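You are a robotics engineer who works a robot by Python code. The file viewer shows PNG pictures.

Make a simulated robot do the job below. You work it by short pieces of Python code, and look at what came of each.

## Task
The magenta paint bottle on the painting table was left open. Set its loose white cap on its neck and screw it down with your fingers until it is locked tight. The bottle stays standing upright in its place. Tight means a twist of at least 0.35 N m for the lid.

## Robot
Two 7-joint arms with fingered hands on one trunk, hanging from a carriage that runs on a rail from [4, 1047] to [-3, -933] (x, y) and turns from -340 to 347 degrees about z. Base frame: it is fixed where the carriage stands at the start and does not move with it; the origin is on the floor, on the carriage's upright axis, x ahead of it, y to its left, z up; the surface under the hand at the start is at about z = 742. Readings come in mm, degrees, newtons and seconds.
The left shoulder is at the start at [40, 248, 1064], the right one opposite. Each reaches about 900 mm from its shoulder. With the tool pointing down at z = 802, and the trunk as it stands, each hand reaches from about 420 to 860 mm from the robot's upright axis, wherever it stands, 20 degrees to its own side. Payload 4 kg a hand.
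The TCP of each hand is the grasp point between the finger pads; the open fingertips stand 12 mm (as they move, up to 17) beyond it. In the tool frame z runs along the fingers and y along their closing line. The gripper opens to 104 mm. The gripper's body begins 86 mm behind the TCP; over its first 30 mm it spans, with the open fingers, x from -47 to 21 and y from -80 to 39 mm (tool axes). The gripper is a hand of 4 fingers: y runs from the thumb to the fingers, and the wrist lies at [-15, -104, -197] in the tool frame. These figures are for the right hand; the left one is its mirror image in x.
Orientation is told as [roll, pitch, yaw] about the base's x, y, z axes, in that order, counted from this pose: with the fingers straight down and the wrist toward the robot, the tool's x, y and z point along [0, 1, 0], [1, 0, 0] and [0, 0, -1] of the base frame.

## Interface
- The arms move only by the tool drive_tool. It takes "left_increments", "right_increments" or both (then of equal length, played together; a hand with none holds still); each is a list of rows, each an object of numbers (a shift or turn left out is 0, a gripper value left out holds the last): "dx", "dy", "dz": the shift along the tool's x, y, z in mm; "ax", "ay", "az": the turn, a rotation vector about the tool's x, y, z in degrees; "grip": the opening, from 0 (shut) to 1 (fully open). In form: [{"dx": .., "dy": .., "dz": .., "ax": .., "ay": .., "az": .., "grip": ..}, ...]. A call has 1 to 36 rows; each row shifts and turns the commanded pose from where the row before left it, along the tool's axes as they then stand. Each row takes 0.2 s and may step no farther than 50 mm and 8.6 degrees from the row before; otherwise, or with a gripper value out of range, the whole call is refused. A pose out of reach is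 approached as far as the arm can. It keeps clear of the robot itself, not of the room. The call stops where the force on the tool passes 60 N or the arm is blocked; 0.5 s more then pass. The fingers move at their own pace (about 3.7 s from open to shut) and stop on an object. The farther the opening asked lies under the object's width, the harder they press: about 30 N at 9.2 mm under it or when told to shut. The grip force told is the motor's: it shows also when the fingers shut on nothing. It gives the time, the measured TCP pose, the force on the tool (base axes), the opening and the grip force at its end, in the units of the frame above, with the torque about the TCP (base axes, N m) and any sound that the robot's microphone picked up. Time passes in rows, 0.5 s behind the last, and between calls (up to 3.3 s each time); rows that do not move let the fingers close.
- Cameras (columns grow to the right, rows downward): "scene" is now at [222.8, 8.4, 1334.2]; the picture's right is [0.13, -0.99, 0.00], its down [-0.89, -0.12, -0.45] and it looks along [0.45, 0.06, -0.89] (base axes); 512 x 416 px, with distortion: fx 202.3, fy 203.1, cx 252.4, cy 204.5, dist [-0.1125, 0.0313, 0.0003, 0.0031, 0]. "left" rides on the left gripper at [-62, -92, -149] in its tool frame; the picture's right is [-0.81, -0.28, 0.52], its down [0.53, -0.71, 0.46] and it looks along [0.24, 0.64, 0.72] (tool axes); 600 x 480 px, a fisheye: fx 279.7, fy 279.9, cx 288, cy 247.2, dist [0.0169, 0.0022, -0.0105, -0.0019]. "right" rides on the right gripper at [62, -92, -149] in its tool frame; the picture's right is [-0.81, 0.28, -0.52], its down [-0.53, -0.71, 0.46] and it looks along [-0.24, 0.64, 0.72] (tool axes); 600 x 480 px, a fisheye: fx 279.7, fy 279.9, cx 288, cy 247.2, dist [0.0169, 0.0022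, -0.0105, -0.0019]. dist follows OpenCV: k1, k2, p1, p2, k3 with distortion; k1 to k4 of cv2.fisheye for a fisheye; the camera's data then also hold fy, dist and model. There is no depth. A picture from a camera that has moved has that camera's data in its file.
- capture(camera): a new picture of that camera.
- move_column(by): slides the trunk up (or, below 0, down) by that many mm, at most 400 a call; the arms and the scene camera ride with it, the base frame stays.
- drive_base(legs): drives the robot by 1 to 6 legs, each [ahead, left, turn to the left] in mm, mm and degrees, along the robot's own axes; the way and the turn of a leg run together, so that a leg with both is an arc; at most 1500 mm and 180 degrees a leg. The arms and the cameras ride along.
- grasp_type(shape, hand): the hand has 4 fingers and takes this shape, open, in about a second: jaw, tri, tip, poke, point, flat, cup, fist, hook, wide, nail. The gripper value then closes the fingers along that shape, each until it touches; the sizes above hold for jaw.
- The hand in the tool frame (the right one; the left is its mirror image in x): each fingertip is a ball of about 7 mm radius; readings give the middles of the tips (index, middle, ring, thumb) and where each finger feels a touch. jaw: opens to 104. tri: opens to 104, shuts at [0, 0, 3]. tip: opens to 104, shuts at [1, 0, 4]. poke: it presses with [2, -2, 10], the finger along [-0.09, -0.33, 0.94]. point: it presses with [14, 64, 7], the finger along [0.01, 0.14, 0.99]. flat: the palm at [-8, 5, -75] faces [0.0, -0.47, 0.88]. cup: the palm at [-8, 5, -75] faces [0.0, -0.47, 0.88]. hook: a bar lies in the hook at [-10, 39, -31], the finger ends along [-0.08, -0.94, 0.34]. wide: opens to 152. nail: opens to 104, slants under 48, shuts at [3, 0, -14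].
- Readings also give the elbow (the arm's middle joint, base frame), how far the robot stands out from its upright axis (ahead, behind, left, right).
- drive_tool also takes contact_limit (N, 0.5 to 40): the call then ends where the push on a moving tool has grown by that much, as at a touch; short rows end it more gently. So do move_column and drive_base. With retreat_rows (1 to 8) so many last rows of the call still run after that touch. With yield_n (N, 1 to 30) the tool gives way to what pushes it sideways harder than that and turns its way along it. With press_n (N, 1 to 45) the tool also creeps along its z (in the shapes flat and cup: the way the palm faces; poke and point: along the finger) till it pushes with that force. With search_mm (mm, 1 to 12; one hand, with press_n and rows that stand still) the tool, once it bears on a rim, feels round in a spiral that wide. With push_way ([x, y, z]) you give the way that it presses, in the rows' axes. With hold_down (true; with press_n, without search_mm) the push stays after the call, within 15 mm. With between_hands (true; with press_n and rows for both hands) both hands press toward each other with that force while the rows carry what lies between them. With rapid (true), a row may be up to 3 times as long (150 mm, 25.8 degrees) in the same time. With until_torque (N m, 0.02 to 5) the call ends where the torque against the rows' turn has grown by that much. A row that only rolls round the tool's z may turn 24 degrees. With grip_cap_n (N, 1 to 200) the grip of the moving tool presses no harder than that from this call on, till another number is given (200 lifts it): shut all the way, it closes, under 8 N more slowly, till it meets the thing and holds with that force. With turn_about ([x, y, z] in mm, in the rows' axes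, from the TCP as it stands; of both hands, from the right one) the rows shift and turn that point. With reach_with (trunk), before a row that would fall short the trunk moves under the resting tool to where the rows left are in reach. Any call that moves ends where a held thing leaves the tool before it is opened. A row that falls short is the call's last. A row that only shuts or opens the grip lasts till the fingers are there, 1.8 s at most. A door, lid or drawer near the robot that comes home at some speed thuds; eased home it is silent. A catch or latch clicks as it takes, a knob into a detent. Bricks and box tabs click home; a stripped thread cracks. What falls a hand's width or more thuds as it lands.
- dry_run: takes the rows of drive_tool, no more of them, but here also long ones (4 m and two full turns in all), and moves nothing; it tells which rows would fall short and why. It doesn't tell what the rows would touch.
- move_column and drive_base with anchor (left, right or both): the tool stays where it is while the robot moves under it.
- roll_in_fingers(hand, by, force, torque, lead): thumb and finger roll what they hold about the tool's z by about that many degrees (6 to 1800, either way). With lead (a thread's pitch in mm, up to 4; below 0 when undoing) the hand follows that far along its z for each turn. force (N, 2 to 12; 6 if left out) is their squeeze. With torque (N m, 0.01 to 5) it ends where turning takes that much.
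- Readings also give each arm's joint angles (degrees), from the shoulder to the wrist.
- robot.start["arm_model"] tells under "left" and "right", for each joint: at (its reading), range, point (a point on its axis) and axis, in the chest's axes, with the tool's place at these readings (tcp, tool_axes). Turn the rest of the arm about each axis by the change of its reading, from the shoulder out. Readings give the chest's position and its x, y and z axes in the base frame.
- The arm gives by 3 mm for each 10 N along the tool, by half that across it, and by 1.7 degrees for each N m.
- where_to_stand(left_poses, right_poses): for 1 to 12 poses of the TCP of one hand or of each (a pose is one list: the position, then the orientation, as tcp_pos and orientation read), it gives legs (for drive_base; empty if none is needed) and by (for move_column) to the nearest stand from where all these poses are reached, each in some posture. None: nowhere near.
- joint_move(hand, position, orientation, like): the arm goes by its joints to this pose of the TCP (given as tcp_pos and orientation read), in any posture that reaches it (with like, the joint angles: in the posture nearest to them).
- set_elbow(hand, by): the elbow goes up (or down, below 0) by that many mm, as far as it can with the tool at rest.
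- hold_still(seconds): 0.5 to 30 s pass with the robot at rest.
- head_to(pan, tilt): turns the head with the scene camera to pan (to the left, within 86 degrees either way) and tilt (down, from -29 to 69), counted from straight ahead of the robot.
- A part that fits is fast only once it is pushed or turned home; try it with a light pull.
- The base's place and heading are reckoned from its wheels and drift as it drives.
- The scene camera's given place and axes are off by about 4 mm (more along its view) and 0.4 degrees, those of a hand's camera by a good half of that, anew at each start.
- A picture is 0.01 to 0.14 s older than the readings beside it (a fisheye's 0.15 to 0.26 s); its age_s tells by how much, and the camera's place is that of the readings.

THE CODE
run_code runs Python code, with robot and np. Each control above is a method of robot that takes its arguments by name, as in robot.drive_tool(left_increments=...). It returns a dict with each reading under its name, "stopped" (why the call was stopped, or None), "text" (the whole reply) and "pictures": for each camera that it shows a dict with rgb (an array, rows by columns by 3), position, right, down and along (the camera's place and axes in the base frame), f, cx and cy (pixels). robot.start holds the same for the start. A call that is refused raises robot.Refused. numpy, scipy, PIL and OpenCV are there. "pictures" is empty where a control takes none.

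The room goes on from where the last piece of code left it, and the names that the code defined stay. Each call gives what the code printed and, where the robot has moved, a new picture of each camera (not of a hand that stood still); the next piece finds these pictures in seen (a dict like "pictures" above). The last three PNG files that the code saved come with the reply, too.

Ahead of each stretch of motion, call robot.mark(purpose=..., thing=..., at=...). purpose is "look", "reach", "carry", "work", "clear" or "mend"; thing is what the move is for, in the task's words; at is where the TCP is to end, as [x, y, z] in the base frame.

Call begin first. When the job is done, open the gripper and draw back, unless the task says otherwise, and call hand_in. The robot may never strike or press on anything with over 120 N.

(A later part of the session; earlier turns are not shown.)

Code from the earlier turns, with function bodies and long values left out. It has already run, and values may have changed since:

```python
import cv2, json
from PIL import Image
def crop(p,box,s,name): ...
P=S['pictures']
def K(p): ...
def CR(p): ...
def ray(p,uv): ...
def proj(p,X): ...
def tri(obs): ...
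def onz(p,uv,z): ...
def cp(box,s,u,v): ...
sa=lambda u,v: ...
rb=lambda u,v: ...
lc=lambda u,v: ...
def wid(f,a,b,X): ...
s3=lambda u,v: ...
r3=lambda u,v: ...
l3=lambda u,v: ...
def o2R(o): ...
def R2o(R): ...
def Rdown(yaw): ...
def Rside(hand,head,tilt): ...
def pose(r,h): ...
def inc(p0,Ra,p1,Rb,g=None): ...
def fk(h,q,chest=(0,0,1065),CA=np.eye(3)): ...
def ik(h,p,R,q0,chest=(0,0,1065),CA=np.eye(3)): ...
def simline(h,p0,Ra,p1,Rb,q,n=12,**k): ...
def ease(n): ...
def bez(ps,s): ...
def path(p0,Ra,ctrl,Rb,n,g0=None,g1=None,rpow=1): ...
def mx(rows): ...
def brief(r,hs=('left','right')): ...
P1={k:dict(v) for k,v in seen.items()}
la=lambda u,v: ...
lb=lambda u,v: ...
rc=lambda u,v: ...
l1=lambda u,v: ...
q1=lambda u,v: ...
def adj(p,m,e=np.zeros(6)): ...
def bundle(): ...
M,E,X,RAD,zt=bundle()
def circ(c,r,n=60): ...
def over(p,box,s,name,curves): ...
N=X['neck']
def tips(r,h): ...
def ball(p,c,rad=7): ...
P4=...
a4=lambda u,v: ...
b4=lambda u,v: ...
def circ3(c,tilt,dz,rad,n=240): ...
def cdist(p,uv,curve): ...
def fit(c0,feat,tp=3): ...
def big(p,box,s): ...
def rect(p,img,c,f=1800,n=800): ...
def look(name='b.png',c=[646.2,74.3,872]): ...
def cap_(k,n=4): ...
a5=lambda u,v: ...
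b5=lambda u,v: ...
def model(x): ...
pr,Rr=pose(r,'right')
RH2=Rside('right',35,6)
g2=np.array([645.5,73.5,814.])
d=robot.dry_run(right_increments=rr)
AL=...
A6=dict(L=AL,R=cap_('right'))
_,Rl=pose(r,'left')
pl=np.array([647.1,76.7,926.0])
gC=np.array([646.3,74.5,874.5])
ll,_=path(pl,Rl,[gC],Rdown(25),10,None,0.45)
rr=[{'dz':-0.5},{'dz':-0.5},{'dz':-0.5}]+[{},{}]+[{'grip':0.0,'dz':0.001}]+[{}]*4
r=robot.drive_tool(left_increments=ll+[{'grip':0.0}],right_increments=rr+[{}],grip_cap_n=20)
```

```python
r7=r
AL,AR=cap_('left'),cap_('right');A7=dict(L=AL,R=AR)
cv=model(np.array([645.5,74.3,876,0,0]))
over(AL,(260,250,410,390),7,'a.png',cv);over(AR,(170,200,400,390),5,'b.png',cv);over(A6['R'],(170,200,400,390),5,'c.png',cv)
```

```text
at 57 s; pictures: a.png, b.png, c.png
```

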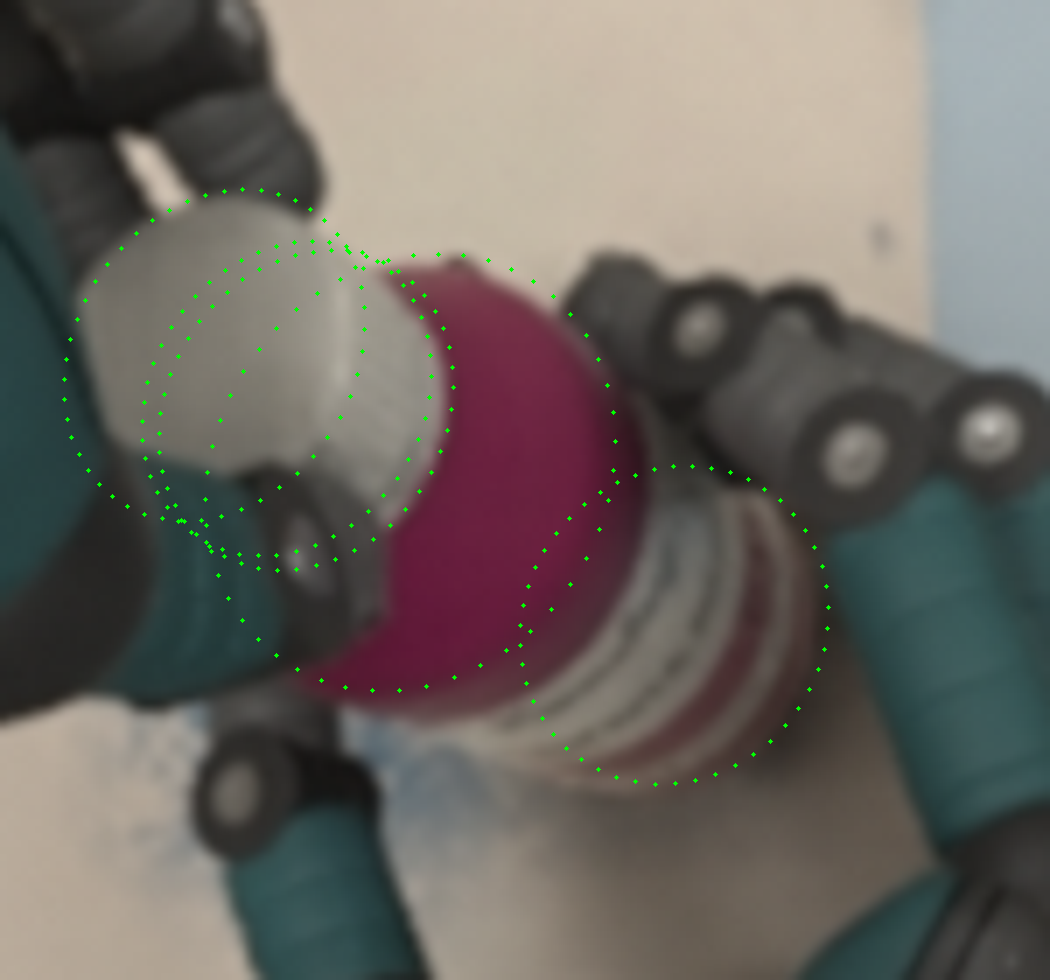

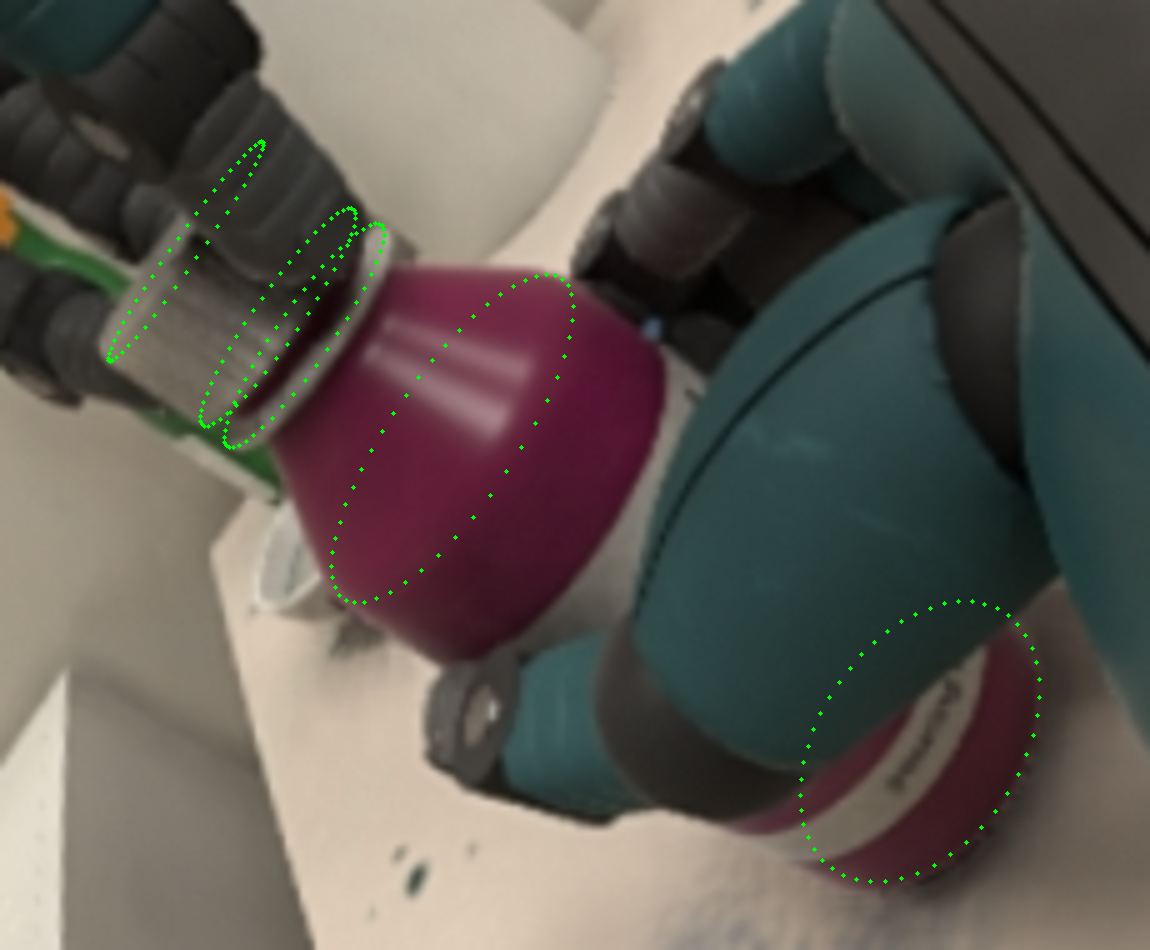

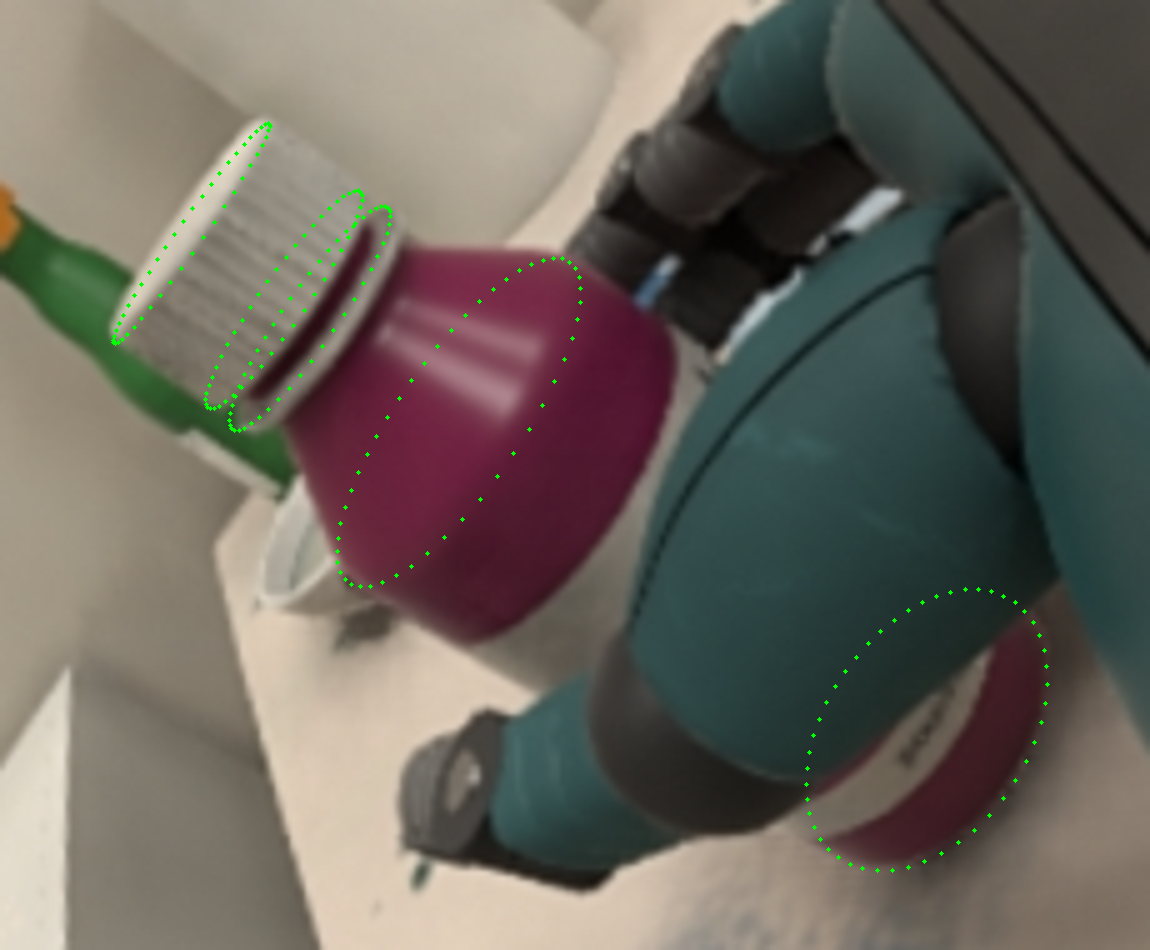

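```python
rows=[{'az':4.0,'grip':0.0}]+[{'az':8.0}]*15+[{'az':4.0}]
print(robot.dry_run(left_increments=rows)['text'])
robot.mark(purpose='work',thing='white cap',at=[643,71,873])
r=robot.drive_tool(left_increments=rows,turn_about=[0.4,-3.5,0],press_n=3,until_torque=0.45,grip_cap_n=28);brief(r)
AR=look(c=[645.5,74.3,866])
AL,AR=cap_('left'),cap_('right');over(AR,(170,200,400,390),5,'c.png',cv)
```

```text
every row is in reach
left fingertips at the last pose, as now bent (base frame): [[635.0, 63.0, 870.0], [653.0, 58.0, 870.0], [673.0, 76.0, 933.0], [652.0, 99.0, 871.0]]
stopped: stopped in row 7 (left hand): the torque grew by the amount asked; the commanded pose is now the measured one clock 60.3
  left_tcp_pos: [645.5, 71.2, 873.2]
  left_orientation: [0.1, 0.1, -19.7]
  left_force: [-1.4, -1.0, 0.0]
  left_moment: [0.04, 0.01, 0.42]
  left_width: 17.7
  left_grip_force: 28.1
  left_shape: tri
  left_fingertips: [[-8.7, 15.5, 4.1], [9.3, 13.0, 3.6], [25.2, -4.1, -66.0], [-4.2, -23.9, 3.3]]
  left_touch: [[-7.1, 11.1, 3.9], [6.7, 10.3, 4.4], -, [-3.2, -19.5, 3.1]]
  left_joint angles: [64.9, 24.3, -53.6, 88.0, 45.7, -80.6, 29.2]
  left_elbow: [325.2, 358.7, 949.9]
  right_tcp_pos: [647.3, 73.6, 815.4]
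  right_orientation: [83.7, -0.1, -56.0]
  right_force: [1.1, 0.9, 0.4]
  right_moment: [-0.01, 0.09, -0.43]
  right_width: 38.0
  right_grip_force: 19.5
  right_shape: jaw
  right_fingertips: [[6.2, 25.9, 4.2], [-10.6, 26.6, 2.7], [-26.3, 26.9, 0.1], [0.0, -29.6, 3.2]]
  right_touch: [[6.5, 20.2, 2.8], [-11.0, 21.2, 3.1], [-27.5, 22.2, -1.0], [-0.1, -27.1, -1.6]]
  right_joint angles: [97.5, -8.5, -139.9, 84.4, -162.8, 82.5, 44.9]
  right_elbow: [359.2, -182.3, 1078.6]
  left joints allow a turn about the tool's z of: [100.0, -120.0]
  chest position: [0.3, 0.1, 1061.6]
  stopped in row 7 (left hand): the torque grew by the amount asked; the commanded pose is now the measured one
at 60 s; pictures: scene, left, b.png, c.png
```

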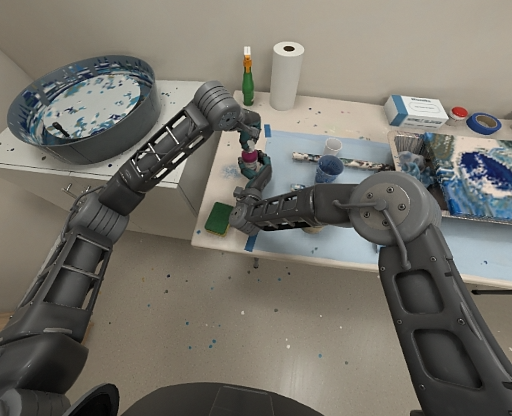

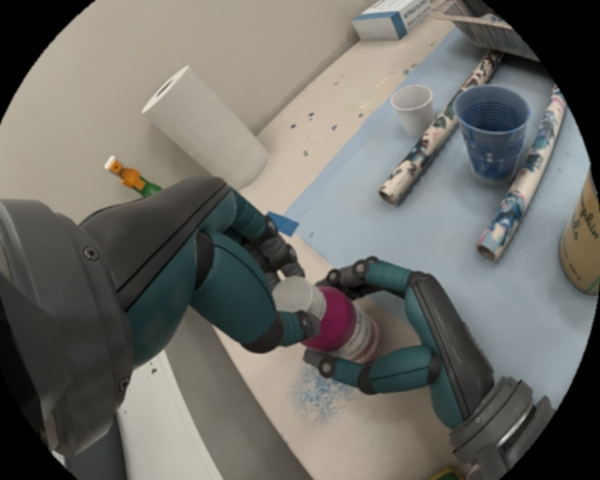

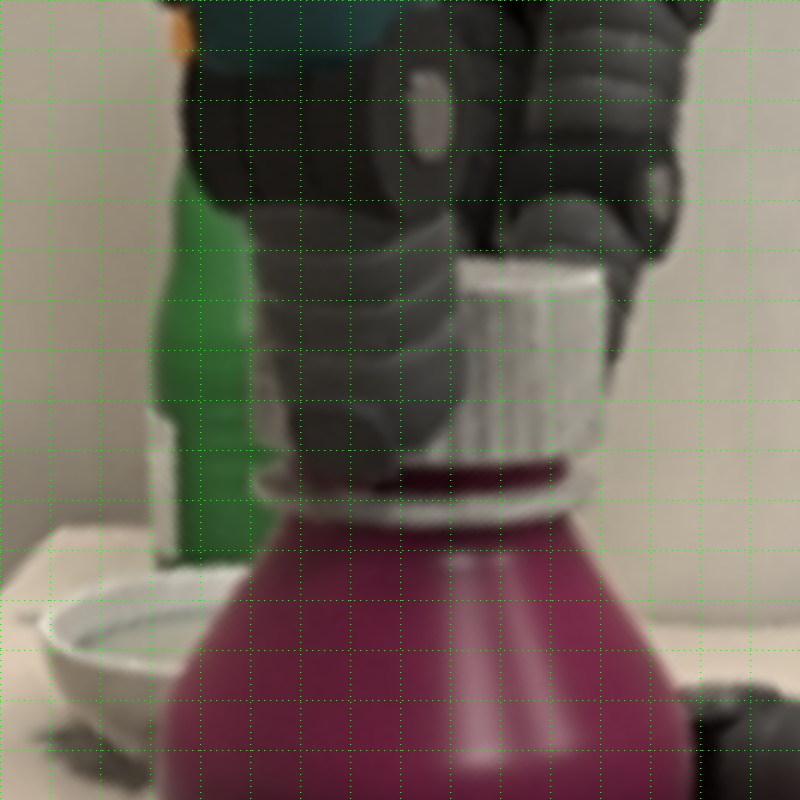

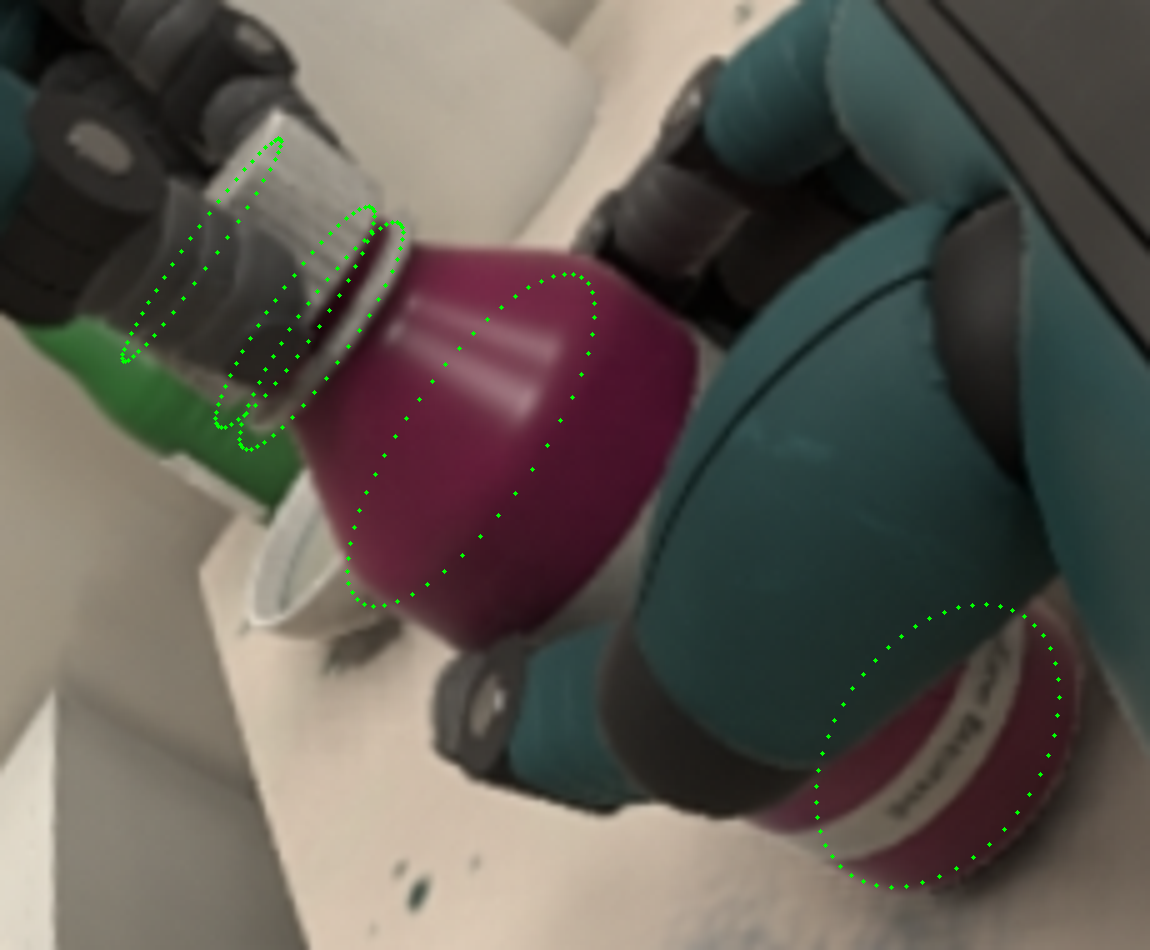

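```python
r8=r
def unwrap(p,c,rad=25,z0=742,z1=832):
    az=np.radians(np.linspace(90,300,840));z=np.linspace(z1,z0,200);A,Z=np.meshgrid(az,z)
    Xw=np.stack([c[0]+rad*np.cos(A),c[1]+rad*np.sin(A),Z],-1);U=proj(p,Xw.reshape(-1,3)).reshape(*A.shape,2).astype(np.float32)
    o=cv2.remap(p['rgb'],U[...,0],U[...,1],cv2.INTER_CUBIC)
    vis=((p['position']-Xw)[...,:2]*np.stack([np.cos(A),np.sin(A)],-1)).sum(-1)>0;o[~vis]=0;o[::5,::40]=(0,255,0);return o
ims=[unwrap(adj(P['right'],M['right']),N),unwrap(adj(P1['right'],M['right']),N),unwrap(adj(P4['left'],M['left']),[646.3,74.5]),unwrap(A7['L'],[645,75]),unwrap(A7['R'],[645.5,74.3]),unwrap(AL,[644,72.5]),unwrap(AR,[644,72.5])]
Image.fromarray(np.vstack(ims)).save('a.png')
for _ in range(5):
    c=robot.capture(camera='scene');print(c.get('left_moment'),c.get('right_moment'),c.get('clock'))
```

```text
None None None
None None None
None None None
None None None
None None None
at 60 s; pictures: a.png
```

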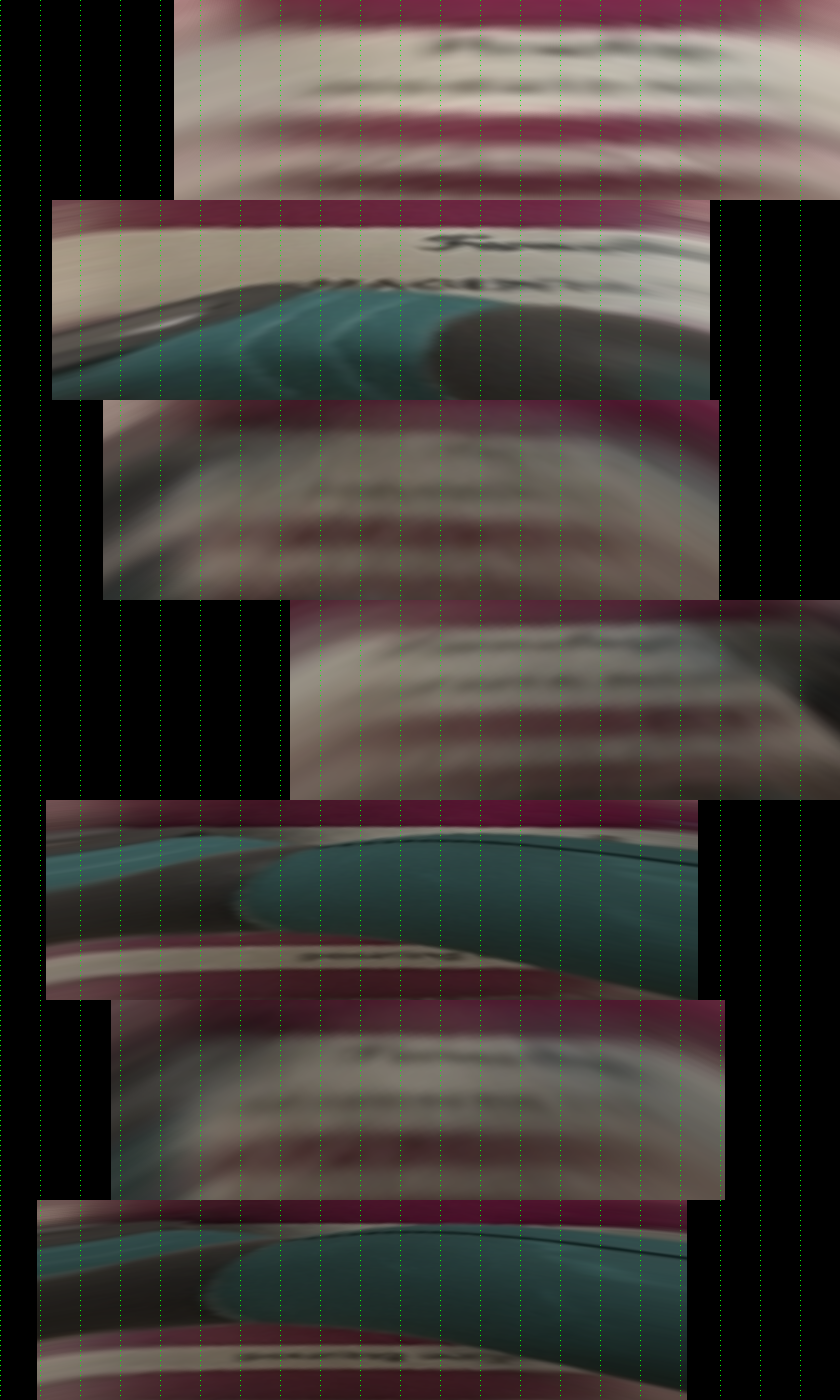

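```python
pl,Rl=pose(r,'left');pr,Rr=pose(r,'right')
eL=np.array([625,130,990.]);eR=np.array([575,25,860.])
ll,_=path(pl,Rl,[pl+[0,0,80],eL],Rl,12)
rr,_=path(pr,Rr,[pr-40*Rr[:,2],eR],Rside('right',35,25),12)
ll=ll+[{}]*3;rr=[{'grip':0.72}]+[{}]*2+rr
d=robot.dry_run(left_increments=ll,right_increments=rr);print(d['text'])
if 'every row' in d['text']:
    robot.mark(purpose='clear',thing='white cap and magenta paint bottle',at=eL.tolist())
    r=robot.drive_tool(left_increments=[{'grip':0.55}]);brief(r)
    r=robot.drive_tool(right_increments=[{'grip':0.72}]);brief(r)
    if r['left_width']>42 and r['right_width']>62:
        r=robot.drive_tool(left_increments=ll[:12],right_increments=rr[3:]);brief(r)
    AR=look(c=[644.5,73,866])
    AL,AR,AS=cap_('left'),cap_('right'),cap_('scene');cv=model(np.array([644.5,73,876,0,0]))
    over(AR,(150,240,330,420),6,'a.png',cv)
    Image.fromarray(np.hstack([P['scene']['rgb'][30:280,180:400],AS['rgb'][30:280,180:400]])).resize((1760,1000),Image.BICUBIC).save('c.png')
```

```text
every row is in reach
left fingertips at the last pose, as now bent (base frame): [[638.0, 117.0, 986.0], [642.0, 135.0, 986.0], [631.0, 155.0, 1056.0], [603.0, 135.0, 987.0]]
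right fingertips at the last pose, as now bent (base frame): [[594.0, 6.0, 862.0], [587.0, 1.0, 847.0], [580.0, -5.0, 834.0], [559.0, 50.0, 858.0]]
stopped: None clock 61.6
  left_tcp_pos: [645.7, 71.4, 872.9]
  left_orientation: [0.1, 0.2, -20.3]
  left_force: [0.0, 0.1, 0.6]
  left_mean force: [-0.23, -0.38, 0.22]
  left_moment: [0.01, 0.01, -0.02]
  left_width: 58.2
  left_grip_force: 0.1
  left_shape: tri
  left_fingertips: [[-8.0, 36.2, 4.0], [10.0, 36.4, 4.2], [24.3, -6.7, -55.9], [-0.5, -36.7, 2.8]]
  left_joint angles: [64.9, 24.4, -53.6, 87.9, 46.2, -80.2, 28.4]
  left_elbow: [326.2, 358.8, 949.1]
  right_tcp_pos: [645.2, 74.8, 814.5]
  right_orientation: [83.7, -0.2, -55.3]
  right_force: [0.0, 0.7, -0.4]
  right_mean force: [0.26, 0.18, 1.02]
  right_moment: [0.0, 0.01, -0.01]
  right_width: 38.9
  right_grip_force: 19.7
  right_shape: jaw
  right_fingertips: [[5.6, 25.4, 4.4], [-10.6, 26.6, 2.7], [-26.3, 26.9, 0.1], [-1.0, -29.8, 3.2]]
  right_touch: [[6.2, 22.0, 2.6], [-11.3, 21.1, 2.0], [-26.9, 22.1, -1.0], [-0.9, -26.1, -1.1]]
  right_joint angles: [97.8, -8.2, -140.2, 84.9, -163.5, 82.1, 45.3]
  right_elbow: [358.9, -183.5, 1082.6]
  left joints allow a turn about the tool's z of: [100.0, -120.0]
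  chest position: [0.2, 0.1, 1061.6]
stopped: None clock 62.9
  left_tcp_pos: [645.7, 71.4, 872.9]
  left_orientation: [0.1, 0.2, -20.3]
  left_force: [-0.7, -0.7, -0.2]
  left_mean force: [-0.07, 0.04, 0.03]
  left_moment: [-0.04, -0.01, 0.03]
  left_width: 58.6
  left_grip_force: 0.0
  left_shape: tri
  left_fingertips: [[-8.0, 36.2, 4.0], [10.0, 36.4, 4.2], [24.3, -6.7, -55.9], [-0.5, -36.7, 2.8]]
  left_joint angles: [64.9, 24.4, -53.6, 87.9, 46.2, -80.2, 28.4]
  left_elbow: [326.2, 358.8, 949.1]
  right_tcp_pos: [645.3, 74.8, 814.3]
  right_orientation: [83.7, -0.2, -55.3]
  right_force: [-0.5, -0.9, 0.8]
  right_mean force: [0.04, 0.23, 0.2]
  right_moment: [0.0, 0.01, 0.01]
  right_width: 77.2
  right_grip_force: 0.1
  right_shape: jaw
  right_fingertips: [[6.5, 45.4, 4.0], [-11.0, 44.2, 4.3], [-26.8, 45.0, -0.1], [0.1, -45.9, 3.6]]
  right_joint angles: [97.7, -8.2, -140.2, 84.9, -163.5, 82.1, 45.3]
  right_elbow: [356.9, -185.6, 1080.7]
  right joints allow a turn about the tool's z of: [280.0, -10.0]
  chest position: [0.2, 0.1, 1061.6]
stopped: None clock 65.8
  left_tcp_pos: [627.4, 130.1, 990.4]
  left_orientation: [0.1, 0.2, -20.3]
  left_force: [0.7, -0.3, 0.5]
  left_moment: [0.01, 0.0, 0.01]
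  left_width: 58.6
  left_grip_force: 0.1
  left_shape: tri
  left_fingertips: [[-8.0, 36.2, 4.0], [10.0, 36.4, 4.2], [24.3, -6.7, -55.9], [-0.5, -36.7, 2.8]]
  left_joint angles: [72.6, 29.8, -45.8, 92.0, 55.2, -91.7, 24.6]
  left_elbow: [329.1, 389.6, 994.1]
  right_tcp_pos: [574.0, 23.2, 859.3]
  right_orientation: [65.0, 0.0, -54.4]
  right_force: [0.2, 0.5, -0.3]
  right_moment: [0.0, -0.02, -0.02]
  right_width: 76.3
  right_grip_force: 0.0
  right_shape: jaw
  right_fingertips: [[6.5, 45.4, 4.0], [-11.0, 44.2, 4.3], [-26.8, 45.0, -0.1], [0.1, -45.9, 3.6]]
  right_joint angles: [106.7, 10.6, -126.8, 112.2, -154.6, 85.1, 21.9]
  right_elbow: [354.4, -287.1, 1138.4]
  left joints allow a turn about the tool's z of: [100.0, -130.0]
  right joints allow a turn about the tool's z of: [340.0, -30.0]
  chest position: [0.7, -0.3, 1062.9]
at 66 s; pictures: scene, right, left, b.png, a.png, c.png
```

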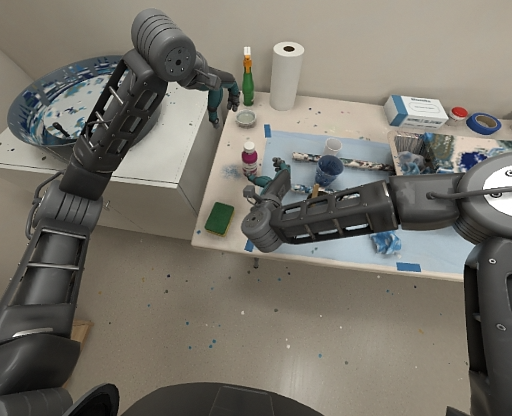

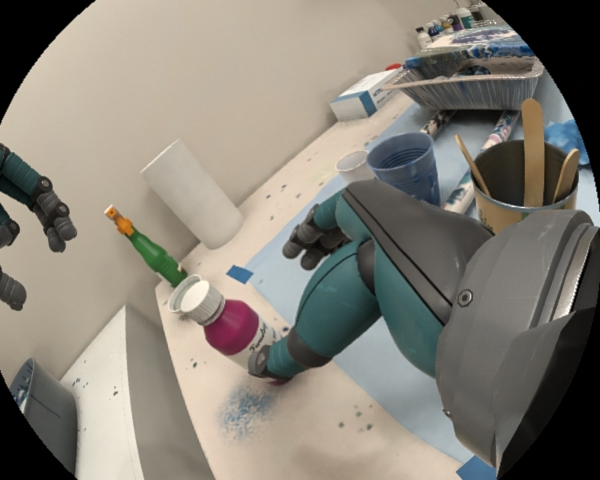

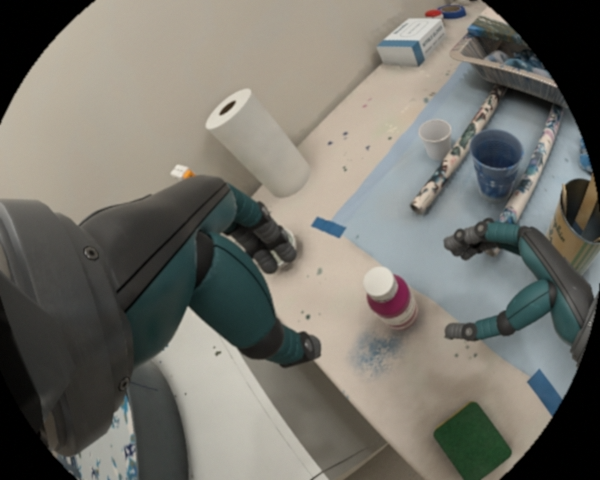

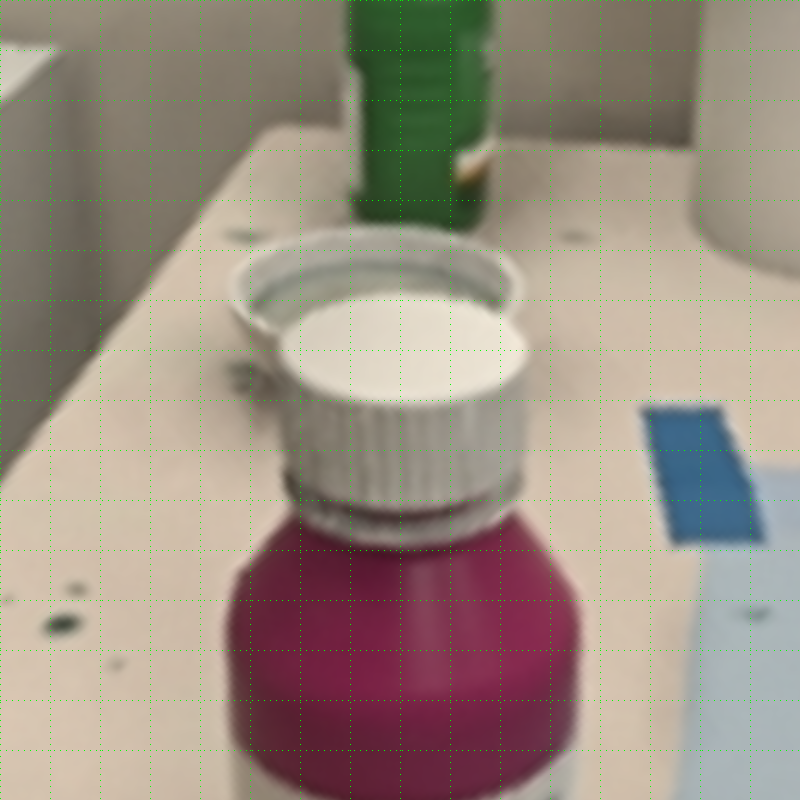

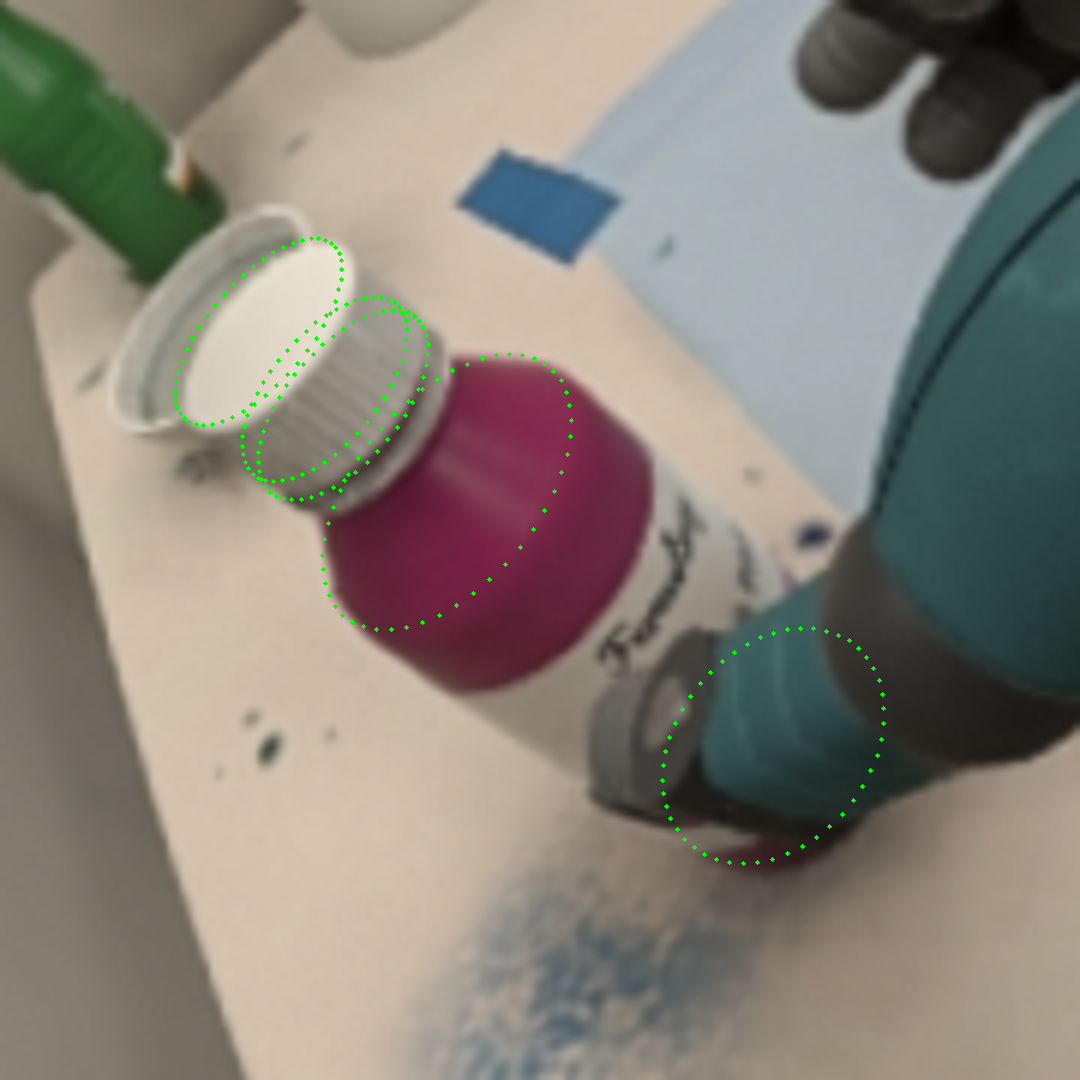

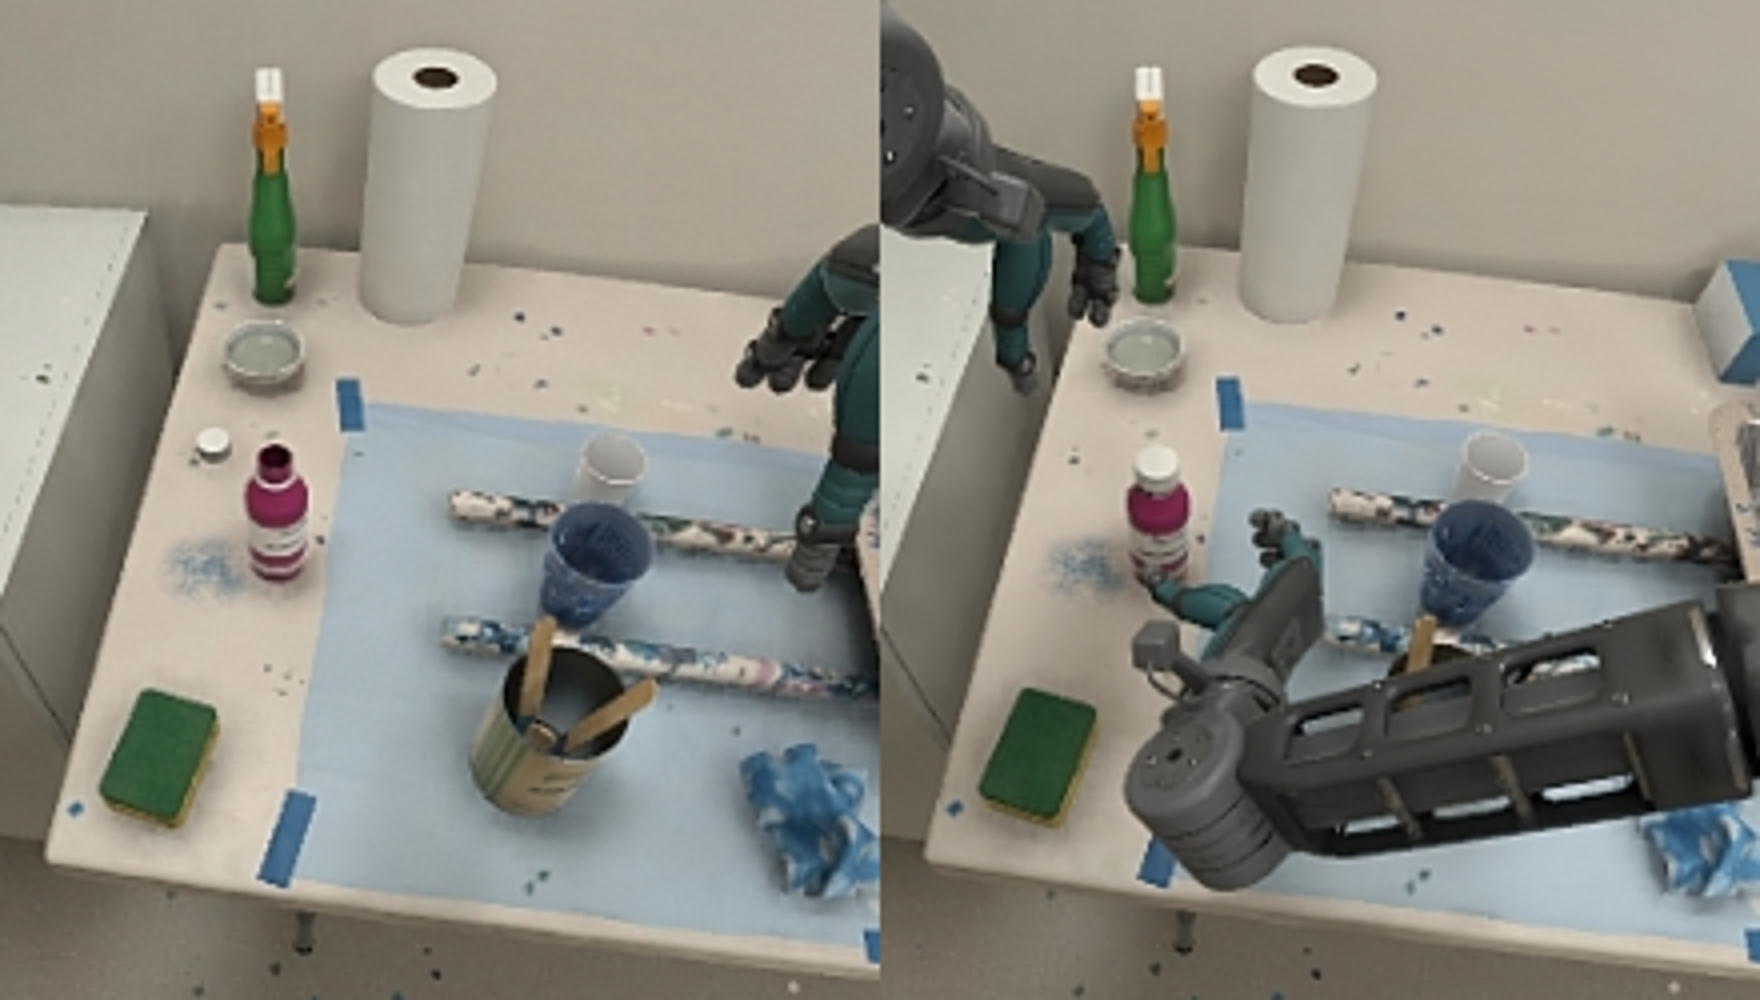

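Request:
hand_in()

```text
Handed in.
```

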